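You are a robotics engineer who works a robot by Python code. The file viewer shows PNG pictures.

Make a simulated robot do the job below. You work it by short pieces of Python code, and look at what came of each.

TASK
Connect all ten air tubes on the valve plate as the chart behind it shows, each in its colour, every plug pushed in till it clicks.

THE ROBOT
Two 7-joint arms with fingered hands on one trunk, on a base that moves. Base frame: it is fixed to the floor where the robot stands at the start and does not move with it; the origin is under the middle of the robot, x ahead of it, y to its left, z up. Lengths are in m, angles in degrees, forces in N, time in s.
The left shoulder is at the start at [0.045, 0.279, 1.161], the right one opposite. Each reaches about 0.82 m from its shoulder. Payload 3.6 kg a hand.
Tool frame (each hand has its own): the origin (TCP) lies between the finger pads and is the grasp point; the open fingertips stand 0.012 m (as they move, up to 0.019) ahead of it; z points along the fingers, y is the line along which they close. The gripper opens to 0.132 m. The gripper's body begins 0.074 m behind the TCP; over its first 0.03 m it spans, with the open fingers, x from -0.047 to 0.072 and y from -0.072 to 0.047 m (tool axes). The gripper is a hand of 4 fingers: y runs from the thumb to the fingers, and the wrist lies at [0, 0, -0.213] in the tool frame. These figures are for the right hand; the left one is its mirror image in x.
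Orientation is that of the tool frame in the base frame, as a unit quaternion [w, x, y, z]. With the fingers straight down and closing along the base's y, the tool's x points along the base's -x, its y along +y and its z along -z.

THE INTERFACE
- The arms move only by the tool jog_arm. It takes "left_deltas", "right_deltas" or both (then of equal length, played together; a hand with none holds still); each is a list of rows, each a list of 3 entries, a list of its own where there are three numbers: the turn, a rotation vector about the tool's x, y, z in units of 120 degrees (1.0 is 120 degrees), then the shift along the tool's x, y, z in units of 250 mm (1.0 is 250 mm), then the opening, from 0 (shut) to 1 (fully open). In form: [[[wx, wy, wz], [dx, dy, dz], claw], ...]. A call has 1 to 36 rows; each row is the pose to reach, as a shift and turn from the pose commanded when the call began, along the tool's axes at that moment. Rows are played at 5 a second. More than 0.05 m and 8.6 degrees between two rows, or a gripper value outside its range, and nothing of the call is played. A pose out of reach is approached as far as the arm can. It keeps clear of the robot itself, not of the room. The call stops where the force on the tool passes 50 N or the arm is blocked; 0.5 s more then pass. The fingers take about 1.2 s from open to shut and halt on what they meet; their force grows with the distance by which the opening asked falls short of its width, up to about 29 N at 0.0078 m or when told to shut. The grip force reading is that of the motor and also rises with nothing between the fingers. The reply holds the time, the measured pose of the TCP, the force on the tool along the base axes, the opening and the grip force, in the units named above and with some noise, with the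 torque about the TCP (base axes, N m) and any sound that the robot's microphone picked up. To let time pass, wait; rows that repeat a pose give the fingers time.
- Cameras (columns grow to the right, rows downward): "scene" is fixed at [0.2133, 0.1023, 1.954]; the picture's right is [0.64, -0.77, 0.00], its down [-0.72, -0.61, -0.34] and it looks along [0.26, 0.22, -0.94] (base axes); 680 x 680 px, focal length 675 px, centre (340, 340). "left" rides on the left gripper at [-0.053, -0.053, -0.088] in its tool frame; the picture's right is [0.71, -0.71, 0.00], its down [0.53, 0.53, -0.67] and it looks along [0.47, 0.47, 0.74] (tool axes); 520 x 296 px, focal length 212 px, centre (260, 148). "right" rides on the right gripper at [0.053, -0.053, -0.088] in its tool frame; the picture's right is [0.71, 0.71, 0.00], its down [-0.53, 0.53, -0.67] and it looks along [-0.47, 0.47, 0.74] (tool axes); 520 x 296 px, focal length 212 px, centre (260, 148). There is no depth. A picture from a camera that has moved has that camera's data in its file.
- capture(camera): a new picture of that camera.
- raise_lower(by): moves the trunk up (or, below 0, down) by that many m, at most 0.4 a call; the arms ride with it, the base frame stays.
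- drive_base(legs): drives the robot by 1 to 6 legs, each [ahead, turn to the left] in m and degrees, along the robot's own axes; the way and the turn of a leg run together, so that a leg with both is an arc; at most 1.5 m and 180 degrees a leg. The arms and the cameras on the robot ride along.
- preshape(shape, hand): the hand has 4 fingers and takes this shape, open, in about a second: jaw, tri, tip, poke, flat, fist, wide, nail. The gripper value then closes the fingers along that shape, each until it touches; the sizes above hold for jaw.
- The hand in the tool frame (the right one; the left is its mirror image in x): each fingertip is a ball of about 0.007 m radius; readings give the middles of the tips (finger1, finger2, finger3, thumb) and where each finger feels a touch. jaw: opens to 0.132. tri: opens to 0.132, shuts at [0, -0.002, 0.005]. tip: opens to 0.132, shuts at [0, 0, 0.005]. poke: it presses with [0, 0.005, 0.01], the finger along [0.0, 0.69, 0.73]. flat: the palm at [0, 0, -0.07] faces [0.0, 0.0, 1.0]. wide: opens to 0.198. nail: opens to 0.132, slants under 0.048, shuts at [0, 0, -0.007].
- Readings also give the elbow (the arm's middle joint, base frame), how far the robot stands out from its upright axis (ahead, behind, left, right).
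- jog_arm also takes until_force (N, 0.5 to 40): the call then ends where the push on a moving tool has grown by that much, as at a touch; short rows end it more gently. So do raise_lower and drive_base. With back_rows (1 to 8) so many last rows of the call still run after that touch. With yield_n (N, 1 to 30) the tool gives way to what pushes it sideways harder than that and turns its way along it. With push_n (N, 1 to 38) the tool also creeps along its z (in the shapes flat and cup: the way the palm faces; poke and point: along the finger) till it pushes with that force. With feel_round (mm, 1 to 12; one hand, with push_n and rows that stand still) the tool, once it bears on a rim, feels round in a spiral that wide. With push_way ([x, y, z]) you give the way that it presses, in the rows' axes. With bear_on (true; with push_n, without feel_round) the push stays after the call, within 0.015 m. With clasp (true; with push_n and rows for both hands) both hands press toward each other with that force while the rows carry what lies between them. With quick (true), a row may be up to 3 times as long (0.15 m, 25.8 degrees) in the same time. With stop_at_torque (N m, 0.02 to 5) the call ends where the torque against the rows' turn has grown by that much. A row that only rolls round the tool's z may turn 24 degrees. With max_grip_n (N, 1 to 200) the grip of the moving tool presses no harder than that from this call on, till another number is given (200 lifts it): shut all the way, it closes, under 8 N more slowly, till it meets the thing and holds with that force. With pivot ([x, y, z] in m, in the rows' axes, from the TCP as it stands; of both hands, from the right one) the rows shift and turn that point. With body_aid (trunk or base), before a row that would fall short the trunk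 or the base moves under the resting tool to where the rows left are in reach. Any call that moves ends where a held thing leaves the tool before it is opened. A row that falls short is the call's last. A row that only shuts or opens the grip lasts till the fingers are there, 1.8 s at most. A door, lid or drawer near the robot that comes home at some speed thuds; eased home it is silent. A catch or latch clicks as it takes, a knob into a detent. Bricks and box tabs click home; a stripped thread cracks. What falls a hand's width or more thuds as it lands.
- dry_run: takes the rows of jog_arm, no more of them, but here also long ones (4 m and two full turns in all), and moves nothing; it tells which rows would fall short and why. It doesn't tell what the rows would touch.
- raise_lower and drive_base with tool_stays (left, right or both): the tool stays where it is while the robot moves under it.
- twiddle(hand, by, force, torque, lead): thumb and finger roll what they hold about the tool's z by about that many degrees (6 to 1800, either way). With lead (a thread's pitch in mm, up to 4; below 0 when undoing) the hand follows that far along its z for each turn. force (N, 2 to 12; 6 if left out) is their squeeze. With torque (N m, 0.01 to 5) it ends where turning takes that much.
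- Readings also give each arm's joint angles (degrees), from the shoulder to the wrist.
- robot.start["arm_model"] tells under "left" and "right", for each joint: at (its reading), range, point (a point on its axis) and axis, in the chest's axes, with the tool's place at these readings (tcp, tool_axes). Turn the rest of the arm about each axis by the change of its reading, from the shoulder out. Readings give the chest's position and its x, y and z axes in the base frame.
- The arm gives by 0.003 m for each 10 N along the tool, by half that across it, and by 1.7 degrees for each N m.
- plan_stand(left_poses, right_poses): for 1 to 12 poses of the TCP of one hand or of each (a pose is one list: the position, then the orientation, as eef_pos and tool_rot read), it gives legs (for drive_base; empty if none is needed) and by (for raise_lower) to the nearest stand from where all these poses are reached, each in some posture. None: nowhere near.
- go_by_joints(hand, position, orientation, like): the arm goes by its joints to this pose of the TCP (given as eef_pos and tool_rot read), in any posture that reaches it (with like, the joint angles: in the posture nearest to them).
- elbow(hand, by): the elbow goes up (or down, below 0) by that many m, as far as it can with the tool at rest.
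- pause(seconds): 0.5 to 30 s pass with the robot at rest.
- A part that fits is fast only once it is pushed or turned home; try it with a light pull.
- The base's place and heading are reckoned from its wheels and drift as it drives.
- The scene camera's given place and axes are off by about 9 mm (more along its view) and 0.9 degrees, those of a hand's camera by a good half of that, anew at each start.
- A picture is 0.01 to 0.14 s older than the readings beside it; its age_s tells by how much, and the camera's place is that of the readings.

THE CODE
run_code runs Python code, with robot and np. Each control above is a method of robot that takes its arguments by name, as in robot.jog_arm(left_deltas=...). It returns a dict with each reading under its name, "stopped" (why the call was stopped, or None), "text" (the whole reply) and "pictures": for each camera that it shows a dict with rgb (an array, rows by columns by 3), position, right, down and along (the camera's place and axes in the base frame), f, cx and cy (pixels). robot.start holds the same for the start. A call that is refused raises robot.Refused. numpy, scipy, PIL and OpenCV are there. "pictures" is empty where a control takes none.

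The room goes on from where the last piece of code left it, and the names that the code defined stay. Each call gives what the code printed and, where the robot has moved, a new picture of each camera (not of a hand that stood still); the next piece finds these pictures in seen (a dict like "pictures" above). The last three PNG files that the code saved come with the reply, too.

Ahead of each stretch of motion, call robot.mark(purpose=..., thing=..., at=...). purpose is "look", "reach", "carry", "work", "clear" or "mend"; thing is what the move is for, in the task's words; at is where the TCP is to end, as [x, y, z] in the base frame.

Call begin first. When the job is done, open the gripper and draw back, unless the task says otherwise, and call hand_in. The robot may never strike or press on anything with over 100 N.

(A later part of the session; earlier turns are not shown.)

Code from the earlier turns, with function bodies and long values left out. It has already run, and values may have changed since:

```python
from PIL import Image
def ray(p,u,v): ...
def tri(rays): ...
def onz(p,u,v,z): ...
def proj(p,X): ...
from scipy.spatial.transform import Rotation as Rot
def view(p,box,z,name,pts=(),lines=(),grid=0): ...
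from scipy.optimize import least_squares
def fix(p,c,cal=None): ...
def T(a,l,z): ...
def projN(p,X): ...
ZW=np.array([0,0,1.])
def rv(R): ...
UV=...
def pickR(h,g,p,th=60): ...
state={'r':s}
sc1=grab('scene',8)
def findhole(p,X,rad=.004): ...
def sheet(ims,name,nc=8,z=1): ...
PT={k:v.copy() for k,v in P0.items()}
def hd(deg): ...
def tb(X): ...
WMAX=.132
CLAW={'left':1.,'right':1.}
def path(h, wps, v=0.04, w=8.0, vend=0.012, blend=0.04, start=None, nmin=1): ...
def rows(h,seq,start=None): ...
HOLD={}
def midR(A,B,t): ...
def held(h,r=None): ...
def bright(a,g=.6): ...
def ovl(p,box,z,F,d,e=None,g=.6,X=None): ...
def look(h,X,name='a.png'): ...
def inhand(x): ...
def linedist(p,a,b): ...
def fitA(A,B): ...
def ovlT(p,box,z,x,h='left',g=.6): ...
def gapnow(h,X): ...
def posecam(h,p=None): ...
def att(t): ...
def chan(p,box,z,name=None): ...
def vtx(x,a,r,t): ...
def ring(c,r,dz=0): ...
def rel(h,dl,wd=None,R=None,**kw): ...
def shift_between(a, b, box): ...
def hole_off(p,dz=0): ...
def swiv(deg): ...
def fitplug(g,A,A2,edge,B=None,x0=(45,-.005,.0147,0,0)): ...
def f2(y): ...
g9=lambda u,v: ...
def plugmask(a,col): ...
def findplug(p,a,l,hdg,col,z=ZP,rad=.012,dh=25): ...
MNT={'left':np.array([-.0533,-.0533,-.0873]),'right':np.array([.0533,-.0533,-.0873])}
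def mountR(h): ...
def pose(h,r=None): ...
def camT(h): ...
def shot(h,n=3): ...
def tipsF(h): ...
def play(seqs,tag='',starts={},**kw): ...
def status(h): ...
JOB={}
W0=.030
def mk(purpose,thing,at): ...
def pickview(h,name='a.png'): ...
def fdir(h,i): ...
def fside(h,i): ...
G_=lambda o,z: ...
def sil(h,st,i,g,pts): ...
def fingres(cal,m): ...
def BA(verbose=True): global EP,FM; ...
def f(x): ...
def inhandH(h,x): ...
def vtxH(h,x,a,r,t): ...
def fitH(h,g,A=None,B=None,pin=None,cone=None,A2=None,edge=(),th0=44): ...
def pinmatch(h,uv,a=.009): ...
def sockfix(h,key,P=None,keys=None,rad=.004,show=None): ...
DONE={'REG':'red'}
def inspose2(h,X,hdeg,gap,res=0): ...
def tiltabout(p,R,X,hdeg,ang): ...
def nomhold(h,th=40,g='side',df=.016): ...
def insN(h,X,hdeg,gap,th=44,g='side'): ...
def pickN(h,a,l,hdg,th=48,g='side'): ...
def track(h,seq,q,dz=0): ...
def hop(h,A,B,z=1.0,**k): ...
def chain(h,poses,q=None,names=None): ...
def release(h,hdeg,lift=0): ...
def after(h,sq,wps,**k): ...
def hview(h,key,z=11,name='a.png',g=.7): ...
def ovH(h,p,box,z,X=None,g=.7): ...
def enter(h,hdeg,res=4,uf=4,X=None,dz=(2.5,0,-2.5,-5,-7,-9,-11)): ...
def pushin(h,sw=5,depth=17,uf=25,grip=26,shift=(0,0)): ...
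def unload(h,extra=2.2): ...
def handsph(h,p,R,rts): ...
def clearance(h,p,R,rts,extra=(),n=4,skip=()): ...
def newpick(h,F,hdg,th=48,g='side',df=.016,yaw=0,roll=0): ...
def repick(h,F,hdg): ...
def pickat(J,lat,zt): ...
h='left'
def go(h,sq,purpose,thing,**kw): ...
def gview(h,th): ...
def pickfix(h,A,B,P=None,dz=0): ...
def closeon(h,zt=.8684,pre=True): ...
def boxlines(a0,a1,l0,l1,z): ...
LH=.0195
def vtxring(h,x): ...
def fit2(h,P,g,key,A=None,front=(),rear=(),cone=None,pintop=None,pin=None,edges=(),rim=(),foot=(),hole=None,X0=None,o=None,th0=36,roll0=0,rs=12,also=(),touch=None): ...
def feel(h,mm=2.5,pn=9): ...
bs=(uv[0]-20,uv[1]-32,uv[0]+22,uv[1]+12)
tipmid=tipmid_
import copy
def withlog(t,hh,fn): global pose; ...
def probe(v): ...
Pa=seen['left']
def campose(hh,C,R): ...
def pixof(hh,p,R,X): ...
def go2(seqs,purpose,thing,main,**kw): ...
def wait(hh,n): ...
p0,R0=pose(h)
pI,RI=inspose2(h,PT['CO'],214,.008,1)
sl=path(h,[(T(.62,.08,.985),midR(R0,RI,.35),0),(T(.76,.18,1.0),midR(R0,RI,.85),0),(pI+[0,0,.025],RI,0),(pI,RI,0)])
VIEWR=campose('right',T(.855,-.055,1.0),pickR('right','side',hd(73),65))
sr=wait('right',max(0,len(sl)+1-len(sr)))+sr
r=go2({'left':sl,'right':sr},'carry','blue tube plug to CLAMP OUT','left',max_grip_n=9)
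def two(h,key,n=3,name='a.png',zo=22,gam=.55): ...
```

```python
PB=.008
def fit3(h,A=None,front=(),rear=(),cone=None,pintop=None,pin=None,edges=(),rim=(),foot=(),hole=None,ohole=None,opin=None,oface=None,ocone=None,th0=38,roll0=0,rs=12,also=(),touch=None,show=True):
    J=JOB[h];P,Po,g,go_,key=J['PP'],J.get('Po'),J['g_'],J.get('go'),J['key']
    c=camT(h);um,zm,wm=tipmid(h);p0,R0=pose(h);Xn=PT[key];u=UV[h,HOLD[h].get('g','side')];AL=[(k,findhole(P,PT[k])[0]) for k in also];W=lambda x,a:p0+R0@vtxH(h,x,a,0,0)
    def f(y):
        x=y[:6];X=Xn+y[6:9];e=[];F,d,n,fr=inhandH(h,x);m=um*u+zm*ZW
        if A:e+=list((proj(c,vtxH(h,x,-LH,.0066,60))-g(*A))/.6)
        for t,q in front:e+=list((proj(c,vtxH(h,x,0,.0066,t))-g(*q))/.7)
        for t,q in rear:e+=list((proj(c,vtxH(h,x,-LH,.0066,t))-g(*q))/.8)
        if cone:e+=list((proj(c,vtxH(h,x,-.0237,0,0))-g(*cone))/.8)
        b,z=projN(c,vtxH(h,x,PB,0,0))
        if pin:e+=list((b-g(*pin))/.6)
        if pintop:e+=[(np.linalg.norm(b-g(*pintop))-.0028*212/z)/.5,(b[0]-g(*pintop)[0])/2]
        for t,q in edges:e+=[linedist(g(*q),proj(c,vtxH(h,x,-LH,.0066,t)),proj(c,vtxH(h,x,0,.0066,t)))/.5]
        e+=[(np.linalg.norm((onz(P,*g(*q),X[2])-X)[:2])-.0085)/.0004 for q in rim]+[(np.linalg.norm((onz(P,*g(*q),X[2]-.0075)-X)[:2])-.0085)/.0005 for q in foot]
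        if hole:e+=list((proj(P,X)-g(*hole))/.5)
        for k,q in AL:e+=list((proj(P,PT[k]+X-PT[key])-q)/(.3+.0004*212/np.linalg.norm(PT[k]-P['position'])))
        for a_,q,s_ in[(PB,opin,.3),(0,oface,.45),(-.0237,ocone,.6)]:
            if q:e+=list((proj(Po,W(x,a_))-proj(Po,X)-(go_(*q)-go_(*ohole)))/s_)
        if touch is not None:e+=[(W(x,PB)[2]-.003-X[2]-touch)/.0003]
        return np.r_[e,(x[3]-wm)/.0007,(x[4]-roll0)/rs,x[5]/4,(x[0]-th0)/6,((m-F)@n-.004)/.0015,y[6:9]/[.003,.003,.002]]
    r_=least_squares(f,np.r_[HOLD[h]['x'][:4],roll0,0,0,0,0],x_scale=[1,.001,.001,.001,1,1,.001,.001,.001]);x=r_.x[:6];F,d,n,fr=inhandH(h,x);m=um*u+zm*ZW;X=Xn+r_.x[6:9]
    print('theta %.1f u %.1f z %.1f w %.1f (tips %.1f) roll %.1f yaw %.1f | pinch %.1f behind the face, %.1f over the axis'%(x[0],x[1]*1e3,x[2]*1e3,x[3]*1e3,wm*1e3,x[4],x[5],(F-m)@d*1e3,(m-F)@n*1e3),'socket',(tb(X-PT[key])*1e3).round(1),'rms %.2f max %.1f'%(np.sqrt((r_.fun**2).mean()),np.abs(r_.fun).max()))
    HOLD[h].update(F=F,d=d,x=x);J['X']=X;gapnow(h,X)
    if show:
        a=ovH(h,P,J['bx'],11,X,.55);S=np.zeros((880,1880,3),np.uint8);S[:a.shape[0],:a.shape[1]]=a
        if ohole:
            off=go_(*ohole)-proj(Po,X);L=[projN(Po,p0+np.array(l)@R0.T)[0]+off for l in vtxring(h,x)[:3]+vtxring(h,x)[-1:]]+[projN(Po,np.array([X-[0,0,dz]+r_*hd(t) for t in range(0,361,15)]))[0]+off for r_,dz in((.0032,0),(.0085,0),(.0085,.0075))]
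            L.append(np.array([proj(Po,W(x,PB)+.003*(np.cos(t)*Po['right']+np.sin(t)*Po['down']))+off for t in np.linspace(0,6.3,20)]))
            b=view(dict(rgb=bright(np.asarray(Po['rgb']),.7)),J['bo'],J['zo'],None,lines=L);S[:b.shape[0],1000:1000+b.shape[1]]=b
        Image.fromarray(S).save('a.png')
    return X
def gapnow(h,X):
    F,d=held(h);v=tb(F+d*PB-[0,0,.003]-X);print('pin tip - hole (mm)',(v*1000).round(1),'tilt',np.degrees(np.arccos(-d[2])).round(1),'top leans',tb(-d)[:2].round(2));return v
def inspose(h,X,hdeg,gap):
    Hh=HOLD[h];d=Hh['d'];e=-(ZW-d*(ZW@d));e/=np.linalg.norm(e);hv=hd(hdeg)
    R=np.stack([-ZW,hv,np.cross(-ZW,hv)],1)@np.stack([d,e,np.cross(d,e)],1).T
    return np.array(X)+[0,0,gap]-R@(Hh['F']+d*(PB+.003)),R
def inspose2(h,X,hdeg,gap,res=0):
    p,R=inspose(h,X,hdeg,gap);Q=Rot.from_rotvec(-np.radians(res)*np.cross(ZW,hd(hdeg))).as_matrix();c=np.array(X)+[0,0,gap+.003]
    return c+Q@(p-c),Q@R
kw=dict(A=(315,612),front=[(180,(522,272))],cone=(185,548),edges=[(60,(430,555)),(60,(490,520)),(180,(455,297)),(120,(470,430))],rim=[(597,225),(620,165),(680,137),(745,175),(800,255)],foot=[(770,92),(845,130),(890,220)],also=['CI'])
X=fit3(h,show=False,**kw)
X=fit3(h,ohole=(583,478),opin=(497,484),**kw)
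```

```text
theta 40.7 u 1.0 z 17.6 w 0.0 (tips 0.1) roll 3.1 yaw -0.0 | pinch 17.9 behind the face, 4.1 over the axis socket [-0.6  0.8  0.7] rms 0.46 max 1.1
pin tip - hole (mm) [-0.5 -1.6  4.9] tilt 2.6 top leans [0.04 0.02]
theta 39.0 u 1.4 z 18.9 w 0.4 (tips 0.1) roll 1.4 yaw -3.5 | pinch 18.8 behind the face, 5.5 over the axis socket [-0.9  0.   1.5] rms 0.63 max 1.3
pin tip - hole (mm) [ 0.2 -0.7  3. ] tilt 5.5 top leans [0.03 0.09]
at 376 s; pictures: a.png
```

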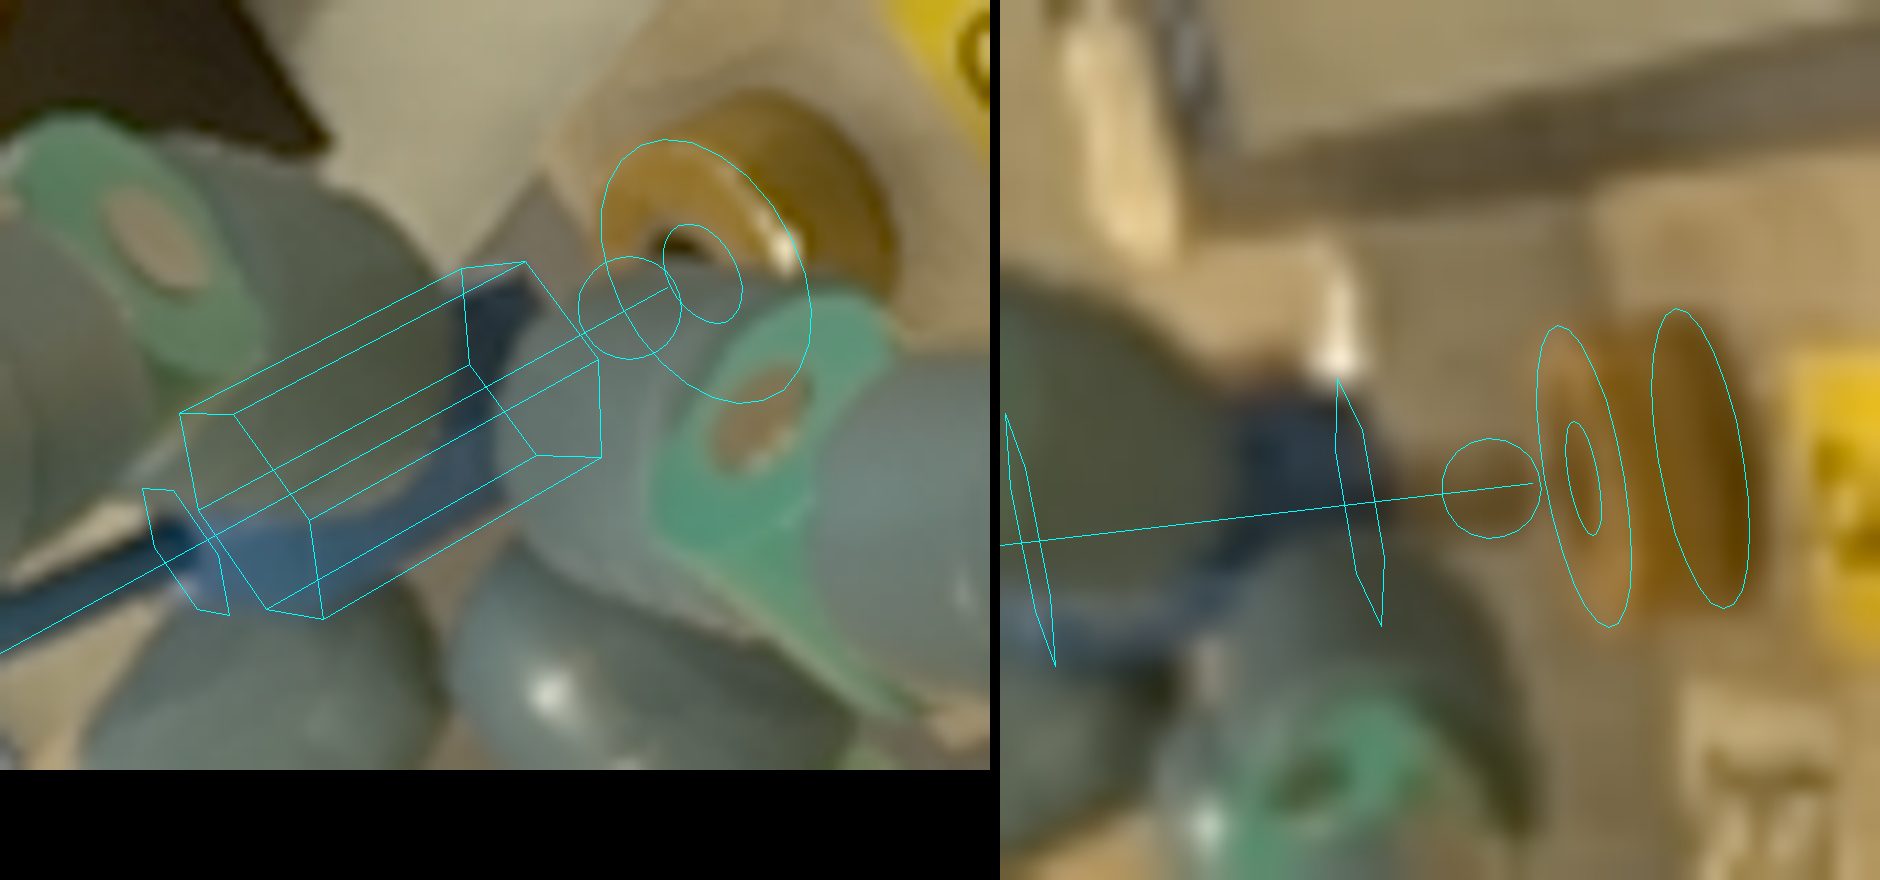

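```python
def enter(h,hdeg,res=3,uf=3.5,X=None,fixyaw=.5):
    X=JOB[h]['X'] if X is None else X;p0,R0=pose(h);p1,R1=inspose2(h,X,hdeg,0,res);F,d=held(h);gap=(F+d*PB-X)[2]-.003
    # take out only part of the fitted sideways lean
    hv=hd(hdeg);yw=np.radians(HOLD[h]['x'][5]);c=X+[0,0,.003];Qs=[Rot.from_rotvec(s_*yw*(1-fixyaw)*hv).as_matrix() for s_ in(1,-1)];w=R1@np.cross(ZW,HOLD[h]['ut']);Q=min(Qs,key=lambda Q:abs((Q@w)[2]));p1=c+Q@(p1-c);R1=Q@R1
    z1=max(.0025,gap*.7);big=np.degrees(np.linalg.norm(rv(R0.T@R1)))>6
    seq=([((p0+p1+[0,0,max(gap,.003)])/2,midR(R0,R1,.5),0)] if big else [])+[(p1+[0,0,z1],R1,0),(p1+[0,0,min(z1,.003)-.0005],R1,0)]+[(p1+[0,0,z/1000],R1,0) for z in(.5,-1.5,-3.5,-5.5,-7.5,-9.5,-11)];JOB[h].update(hdeg=hdeg,res=res)
    mk('work',JOB[h].get('thing','tube plug'),p1-[0,0,.011]);r=play({h:seq},until_force=uf);status(h);return gapnow(h,X)
X=X+T(0,-.0002,0)
v=enter(h,214,3);two(h,'CO',2)
```

```text
>> stopped in row 6 (left hand): the force on the tool changed by as much as was asked; the commanded pose now lies on the row's line, as far along as the tool got
t377.9 left tcp [0.8266 0.2405 0.9314] F [-0.1 -0.3  0.2] w 0.0202 g 9.3 q [  85   15 -112   62 -129   68  -16] elb [0.55 0.35 1.24] left extent 0.442
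   tips [[-14.3, 0.3, 3.1], [0.5, 13.8, 2.5], [6.3, 0.5, 0.1], [0.0, -8.4, 1.7]] z [936.8 936.9 928.4 925.7] touch [[-13, 4, 8], [-4, 12, 8], None, None]
pin tip - hole (mm) [ 0.3 -0.5 -0. ] tilt 3.6 top leans [0.02 0.06]
at 380 s; pictures: scene, left, a.png
```

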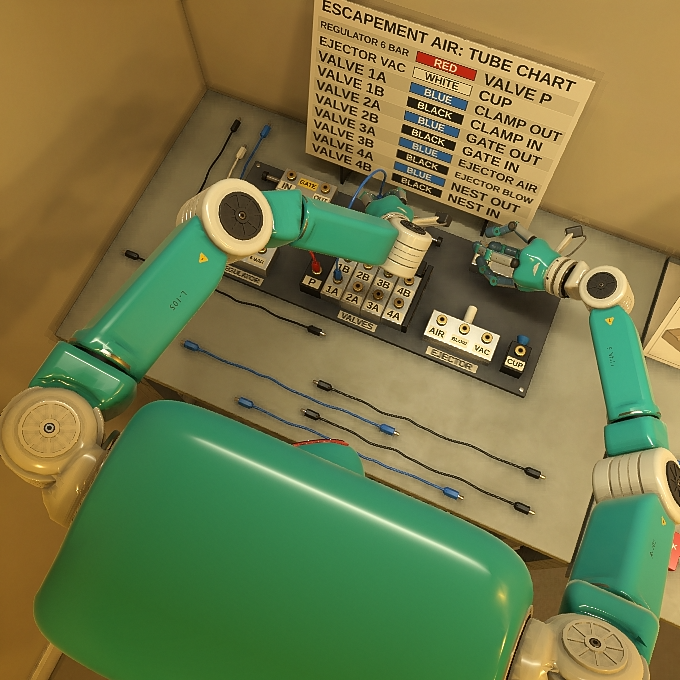

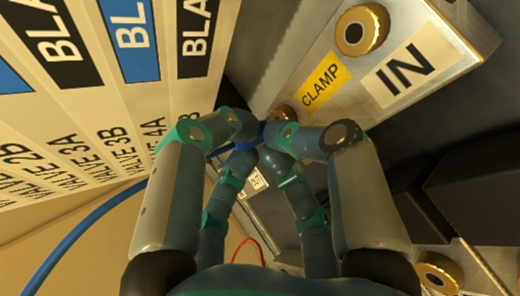

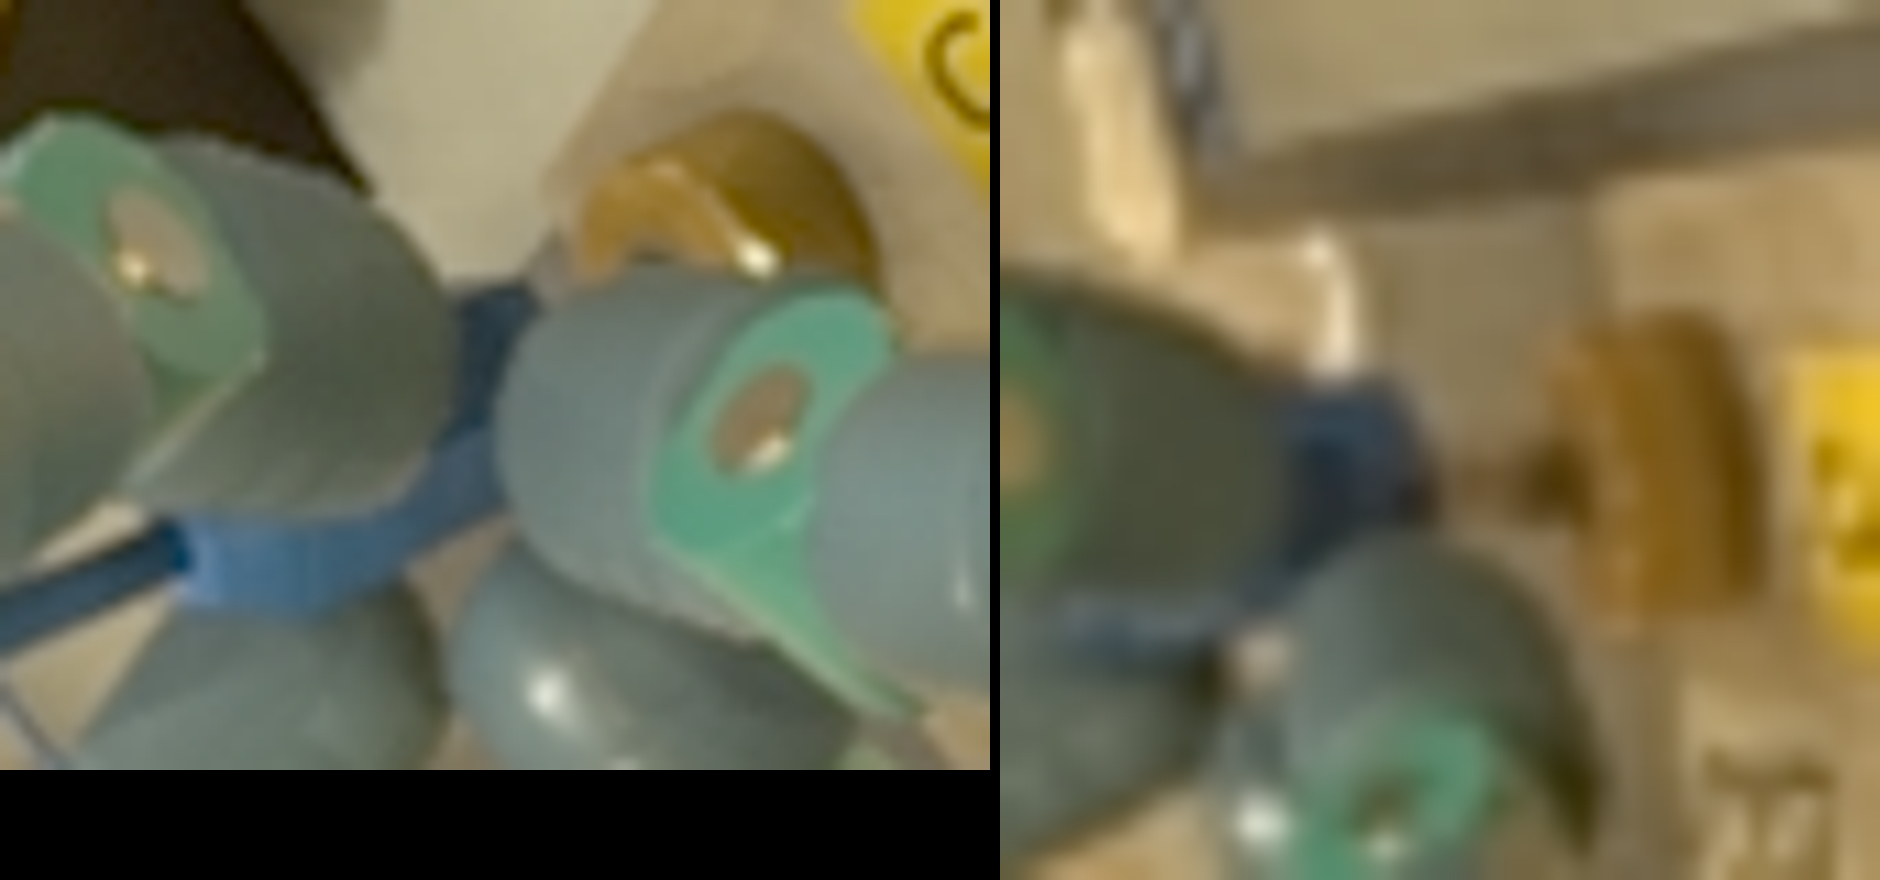

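```python
kw=dict(A=(305,617),front=[(180,(530,278))],cone=(178,548),edges=[(60,(430,557)),(60,(495,522)),(180,(455,300)),(120,(470,432))],rim=[(577,245),(598,185),(655,155),(722,190),(778,262)],foot=[(745,110),(822,148),(872,240)],also=['CI'])
X=fit3(h,show=False,**kw)
X=fit3(h,show=False,touch=-.0003,**kw)
X=fit3(h,ohole=(583,478),opin=(546,479),touch=-.0003,**kw)
sc=fix(seen['scene'],'scene');F,d=held(h)
sheet([ovl(sc,bs,14,F,d,X=PT['CO'],g=.7),ovl(sc,bs,14,None,d,g=.7)],'b.png',2)
```

```text
theta 38.1 u 1.3 z 16.9 w -0.1 (tips 0.1) roll 3.4 yaw -0.5 | pinch 17.5 behind the face, 4.2 over the axis socket [-0.9  0.7  0.1] rms 0.58 max 1.9
pin tip - hole (mm) [-1.1 -2.2  2.8] tilt 3.8 top leans [0.06 0.02]
theta 35.6 u 1.8 z 18.6 w 0.7 (tips 0.1) roll 2.9 yaw -4.0 | pinch 18.6 behind the face, 6.1 over the axis socket [-1.3 -0.6  1.4] rms 0.86 max 1.7
pin tip - hole (mm) [-0.2 -0.2  0.1] tilt 6.8 top leans [0.07 0.1 ]
theta 35.5 u 1.8 z 18.8 w 0.6 (tips 0.1) roll 1.4 yaw -5.1 | pinch 18.7 behind the face, 6.3 over the axis socket [-1.4 -0.6  1.5] rms 0.88 max 1.8
pin tip - hole (mm) [ 0.1 -0.3 -0.1] tilt 7.4 top leans [0.06 0.11]
at 380 s; pictures: a.png, b.png
```

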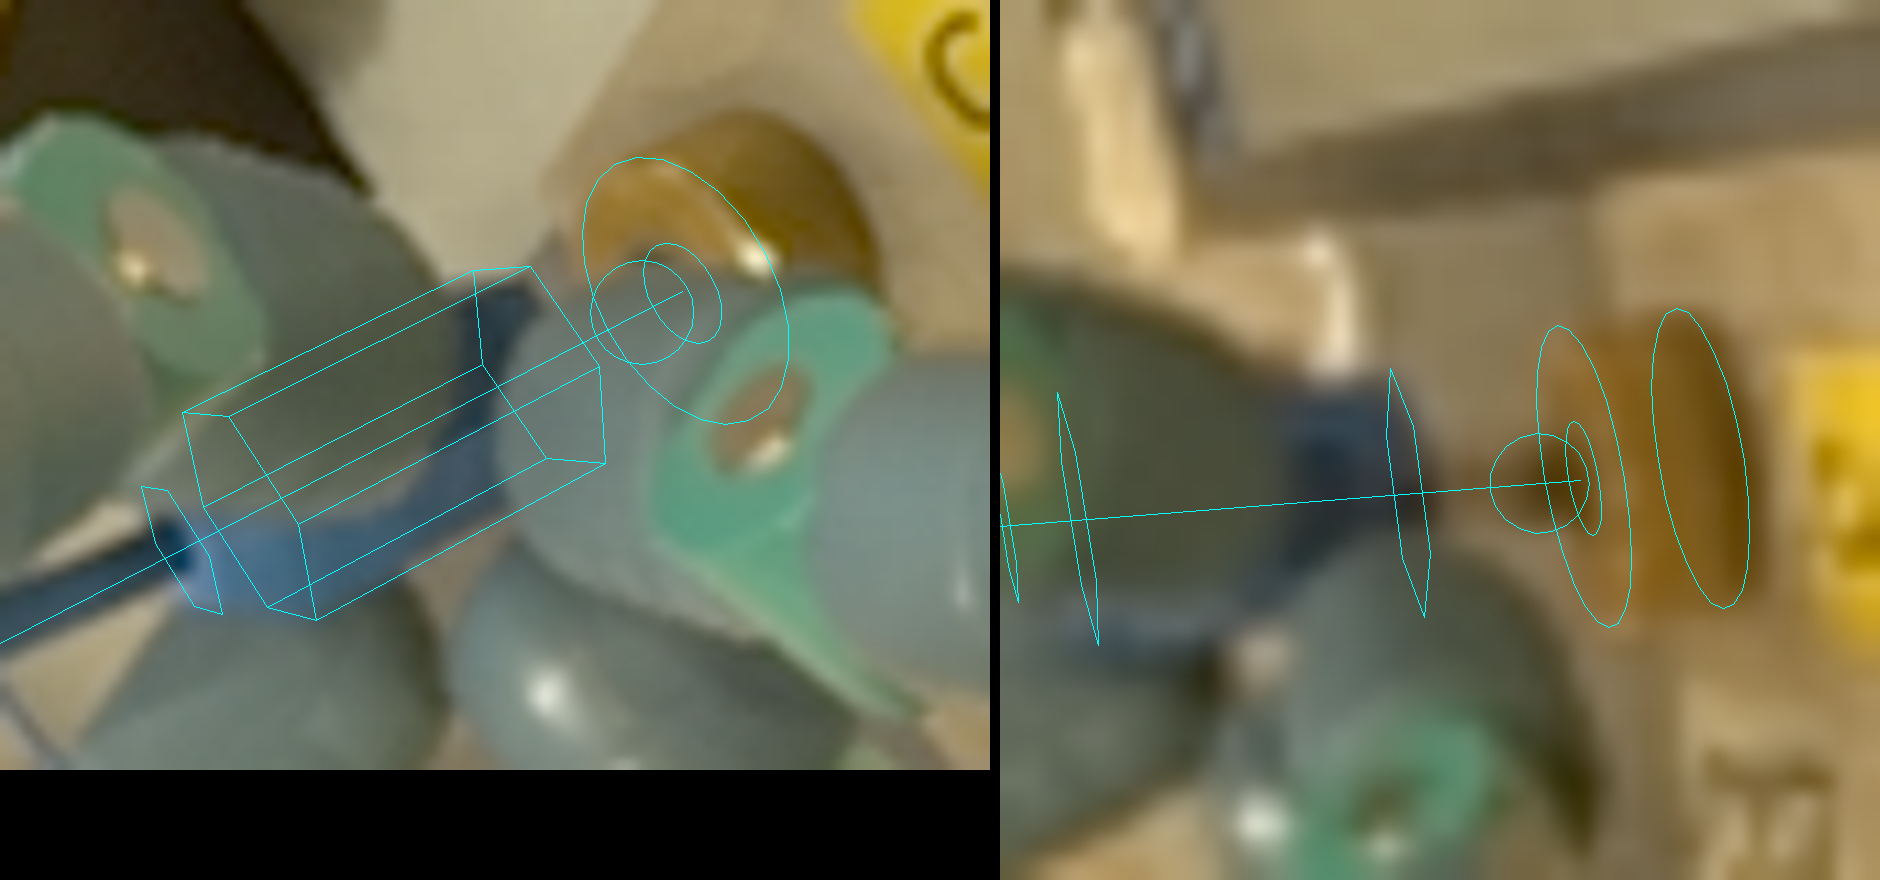

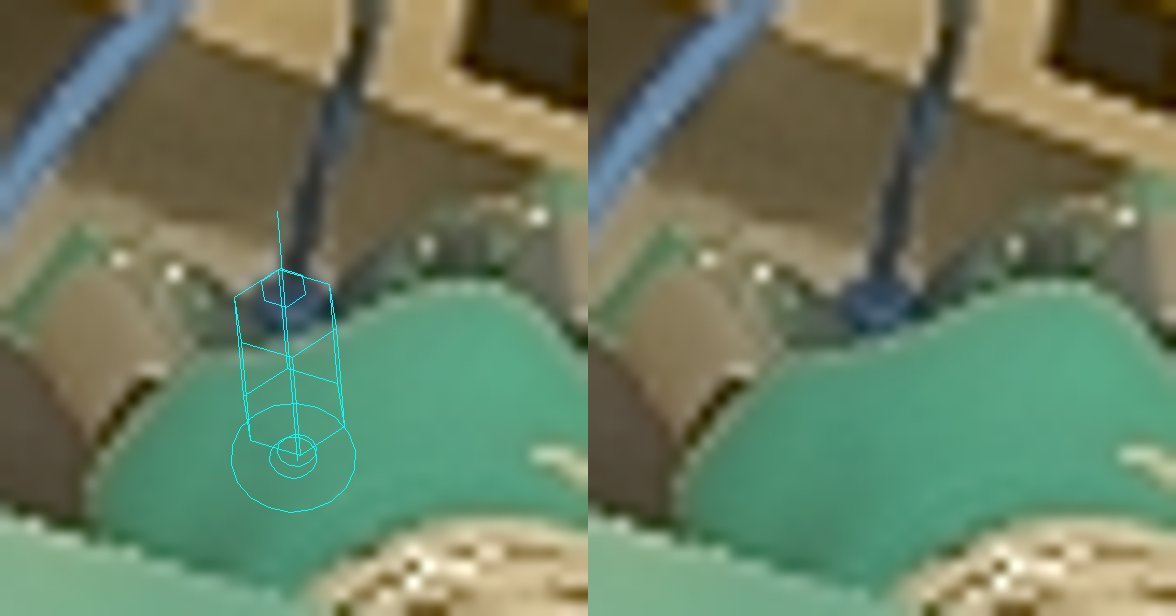

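```python
def peck(h,da,dl,uf=3.5):
    z0=pose(h)[0][2]
    r=rel(h,[(da*.2,dl*.2,2.2),(da,dl,2.2),(da,dl,.5),(da,dl,-1.5),(da,dl,-3.5),(da,dl,-5.5),(da,dl,-7.5),(da,dl,-9.5)],until_force=uf);status(h);print('sank',round((z0-pose(h)[0][2])*1000,1));return r
r=peck(h,-.1,-2.0);two(h,'CO',2)
```

```text
>> stopped in row 8 (left hand): the force on the tool changed by as much as was asked; the commanded pose now lies on the row's line, as far along as the tool got
t383.6 left tcp [0.8264 0.2378 0.9286] F [ 0.3  0.  -0.7] w 0.0202 g 9.2 q [  85   14 -112   62 -129   68  -16] elb [0.55 0.35 1.24] left extent 0.442
   tips [[-14.3, 0.3, 3.1], [0.5, 13.8, 2.5], [6.3, 0.5, 0.1], [0.0, -8.4, 1.7]] z [934.  934.1 925.5 922.9] touch [[-12, 4, 7], [-5, 12, 6], None, None]
sank 2.8
at 385 s; pictures: scene, left, a.png
```

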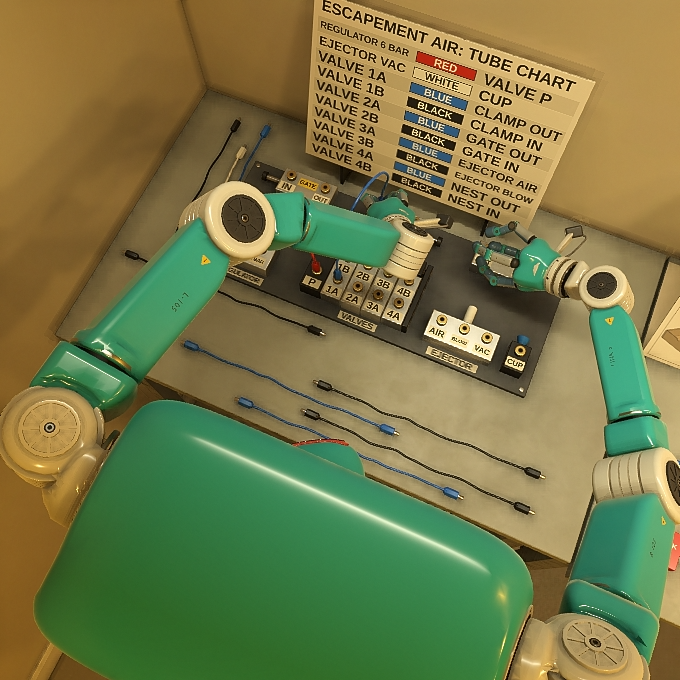

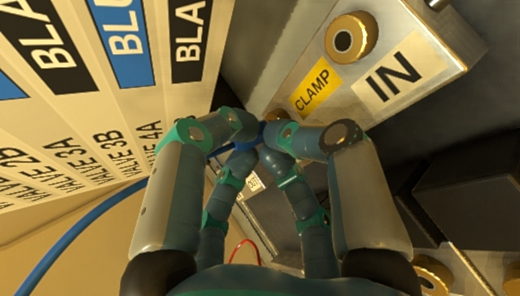

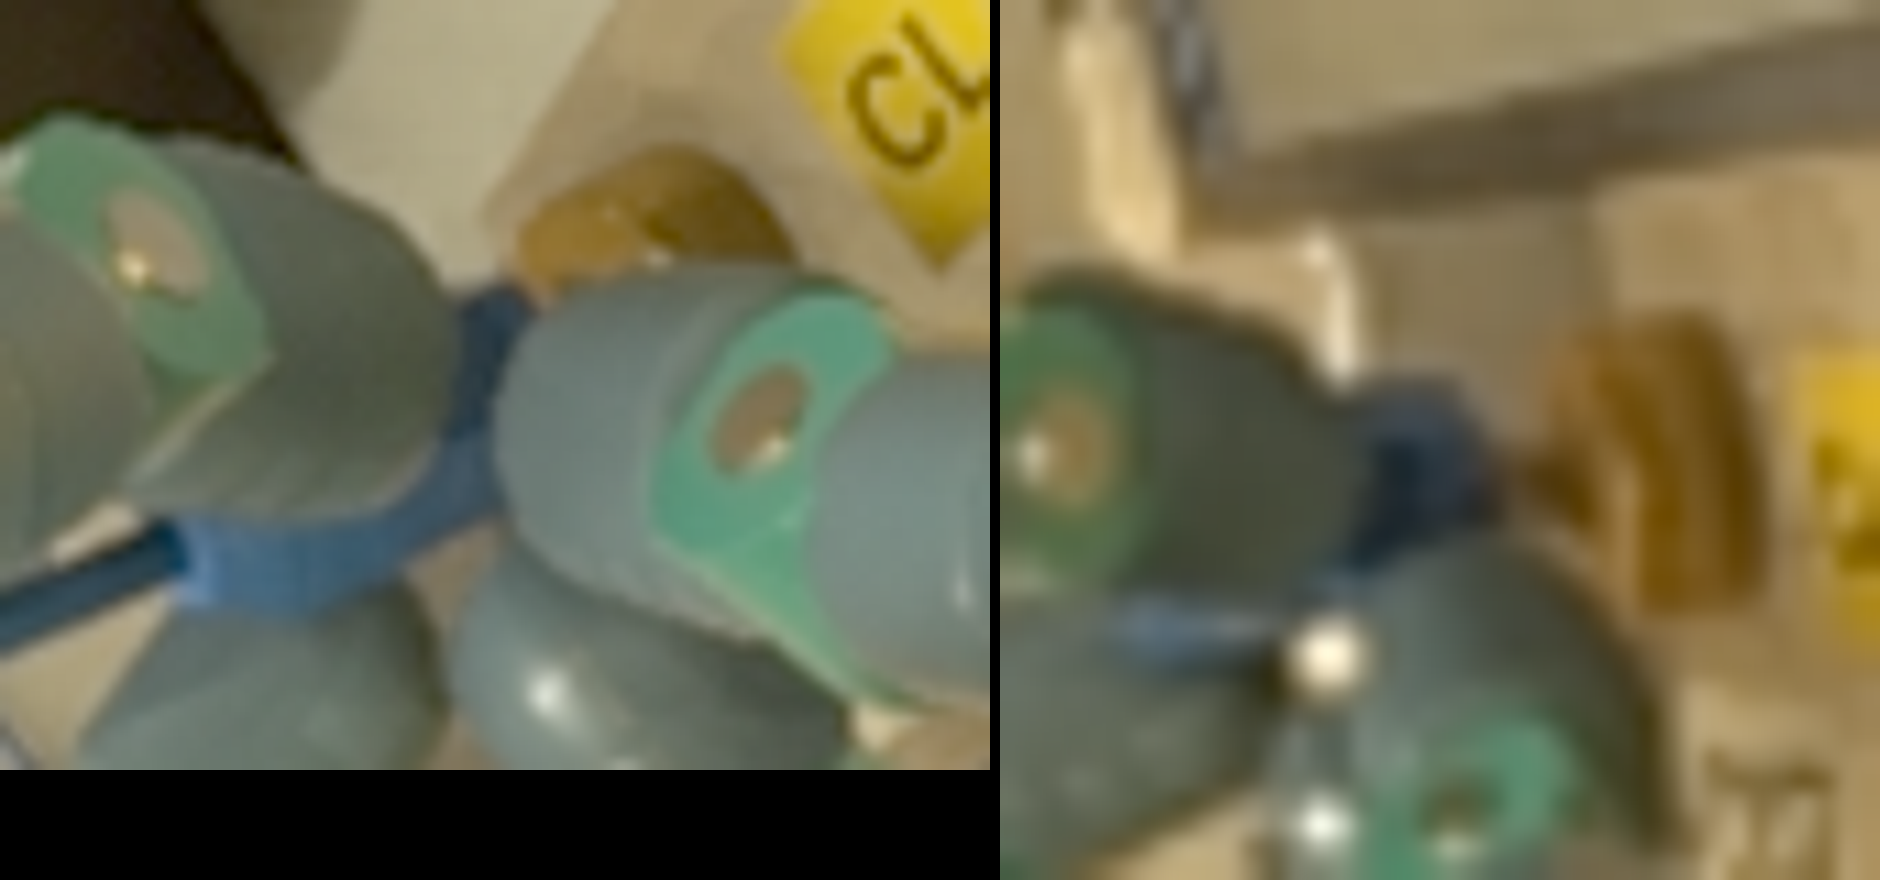

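```python
kw=dict(A=(300,617),front=[(180,(520,287))],cone=(175,548),edges=[(60,(430,560)),(60,(495,522)),(180,(458,305)),(120,(470,436))],rim=[(518,250),(545,205),(600,188),(655,225)],foot=[(680,147),(745,180),(795,255)],also=['CI'])
X=fit3(h,show=False,**kw)
CALIB=[dict(h=h,r=state['r'],J=dict(JOB[h]),kw=kw,scene=seen['scene'])]
JOB[h]['hdeg']=214
r=pushin(h,sw=4,depth=18);two(h,'CO',1)
```

```text
theta 39.3 u 0.8 z 16.7 w 0.2 (tips 0.1) roll 2.5 yaw 1.3 | pinch 17.1 behind the face, 4.0 over the axis socket [-0.   1.5  0. ] rms 0.46 max 0.9
pin tip - hole (mm) [-2.1 -4.9  0.5] tilt 3.6 top leans [ 0.06 -0.02]
  >> heard snap
t388.7 left tcp [0.8274 0.2396 0.9209] F [ 0.6  2.1 18.1] w 0.0191 g 26.0 q [  84   14 -111   59 -127   66  -20] elb [0.55 0.34 1.24] left extent 0.442
   tips [[-12.7, -0.4, 2.9], [0.4, 12.6, 3.7], [0.0, 0.4, -3.0], [0.2, -6.4, 0.0]] z [924.8 924.6 923.2 917.4] touch [[-11, 4, 8], [-4, 11, 8], None, None]
pin tip - hole (mm) [-1.8 -3.6 -7.7] tilt 5.7 top leans [0.1  0.01]
at 390 s; pictures: scene, left, a.png
```

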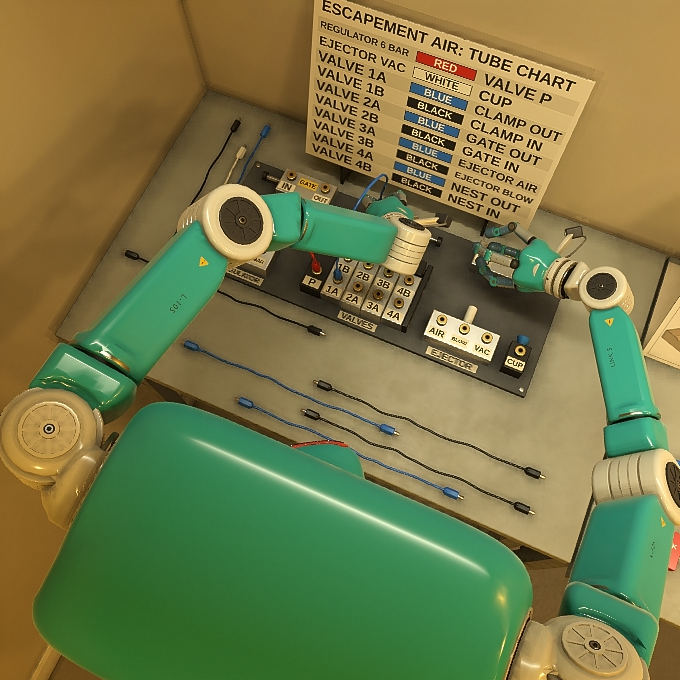

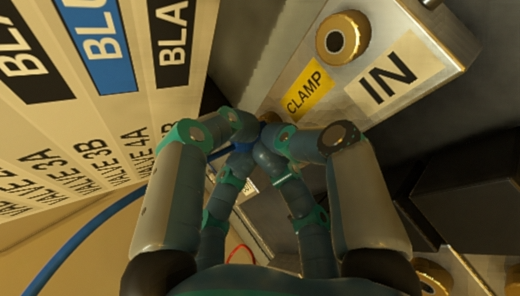

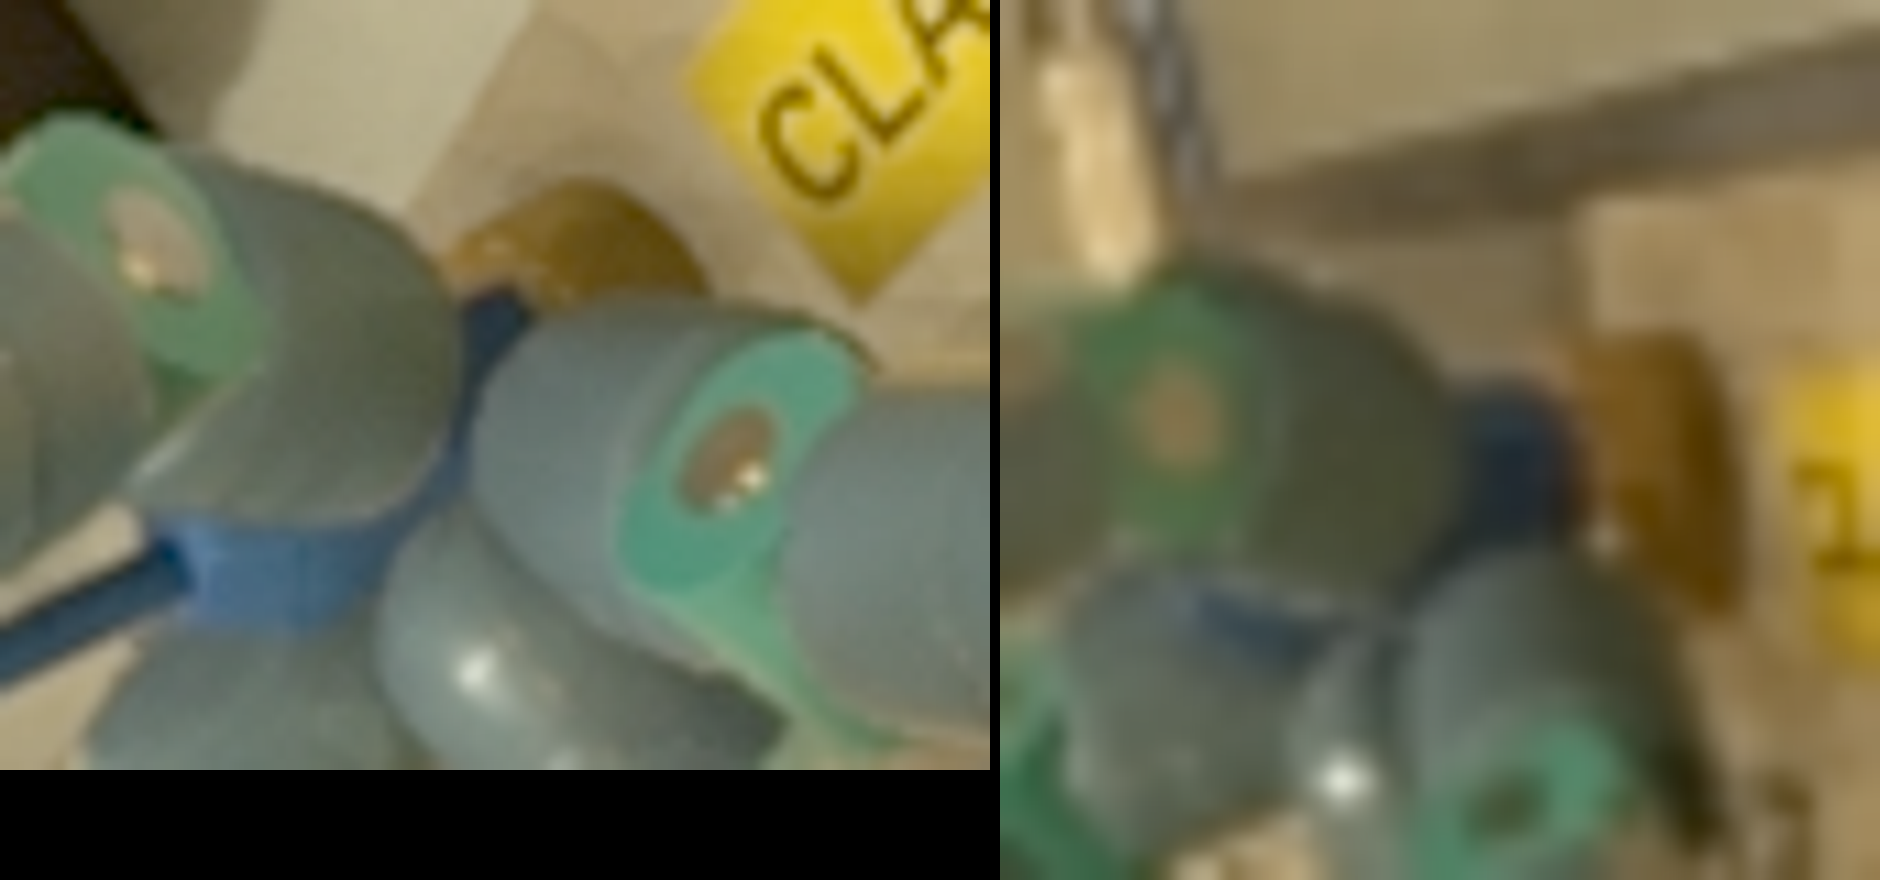

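```python
DONE['CO']='blue'
r=unload(h)
Po=fix(shot('right',4),'right');s1=fix(sc1,'scene')
view(dict(rgb=bright(np.asarray(Po['rgb']),.7)),(220,30,400,100),10,'a.png',pts=[tuple(proj(Po,PT[k]))+(k,) for k in('CO','CI','NO')])
```

```text
t392.9 left tcp [0.8262 0.2407 0.9214] F [ 3.1  1.3 -0.2] w 0.0191 g 26.5 q [  84   15 -110   61 -126   66  -20] elb [0.55 0.35 1.24] left extent 0.442
   tips [[-12.7, -0.4, 2.9], [-0.1, 12.7, 3.7], [0.0, 0.4, -3.0], [0.2, -6.4, 0.0]] z [925.2 925.3 923.7 918. ] touch [[-12, 4, 8], [-4, 10, 8], None, None]
at 394 s; pictures: scene, a.png
```

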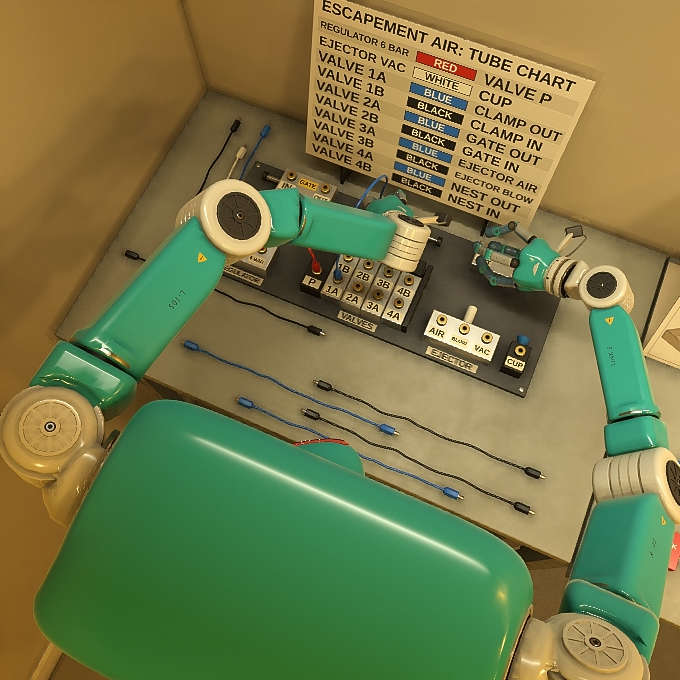

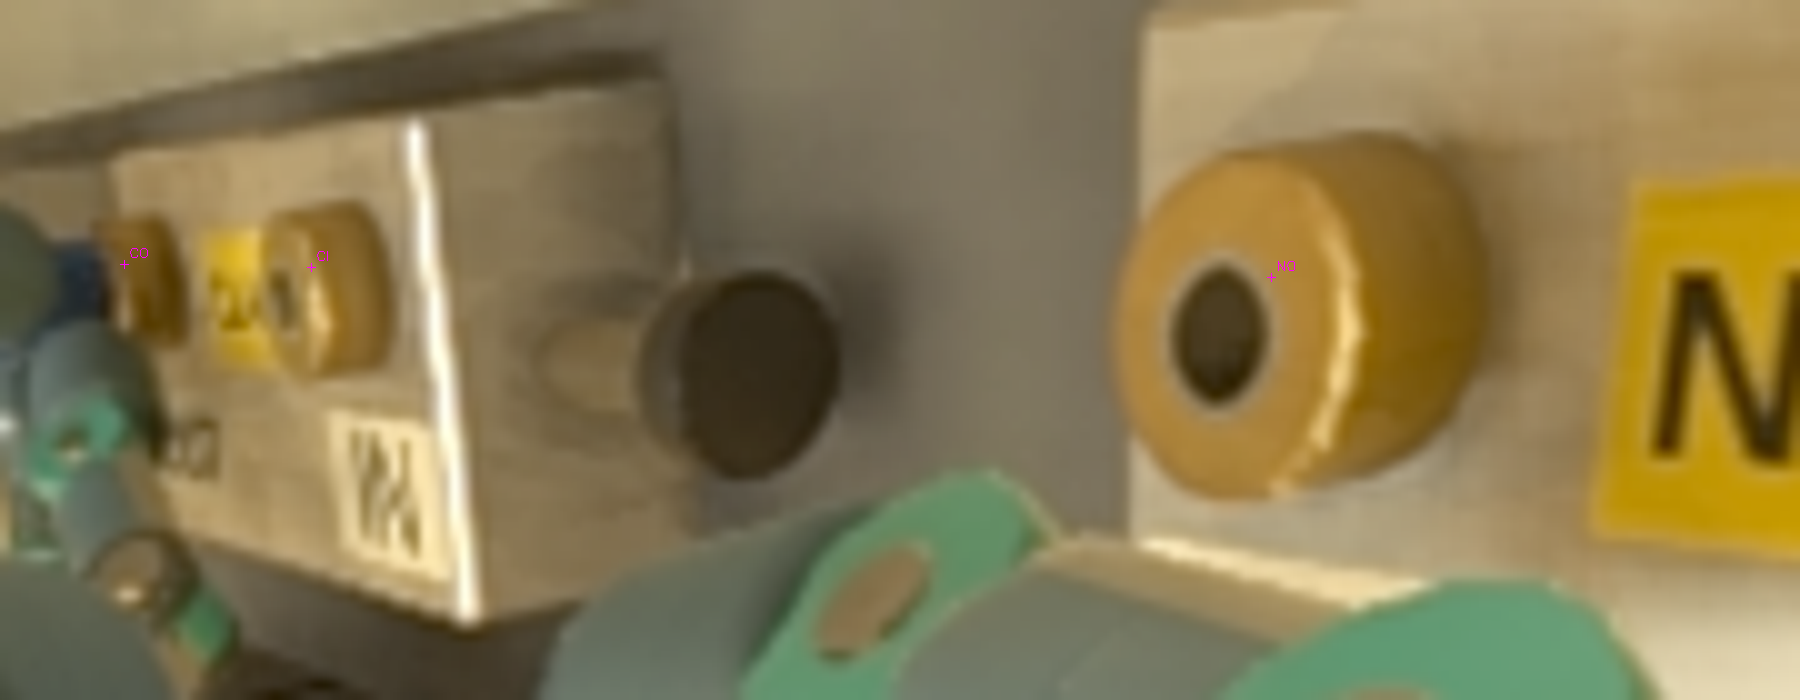

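```python
g=G_((220,30),10)
for k,q in[('NO',(1218,335)),('CI',(283,298))]:
    X_,res=tri([ray(Po,*g(*q)),ray(s1,*proj(s1,PT[k]))]);print(k,(tb(X_-PT[k])*1000).round(1),np.round(res,4))
PT0=copy.deepcopy(PT)
```

```text
NO [-2.2 -0.1  3.6] [0.0002 0.0002]
CI [-2.4 -0.6  3.9] [0.0002 0.0002]
at 394 s; pictures: none, as the robot has not moved
```

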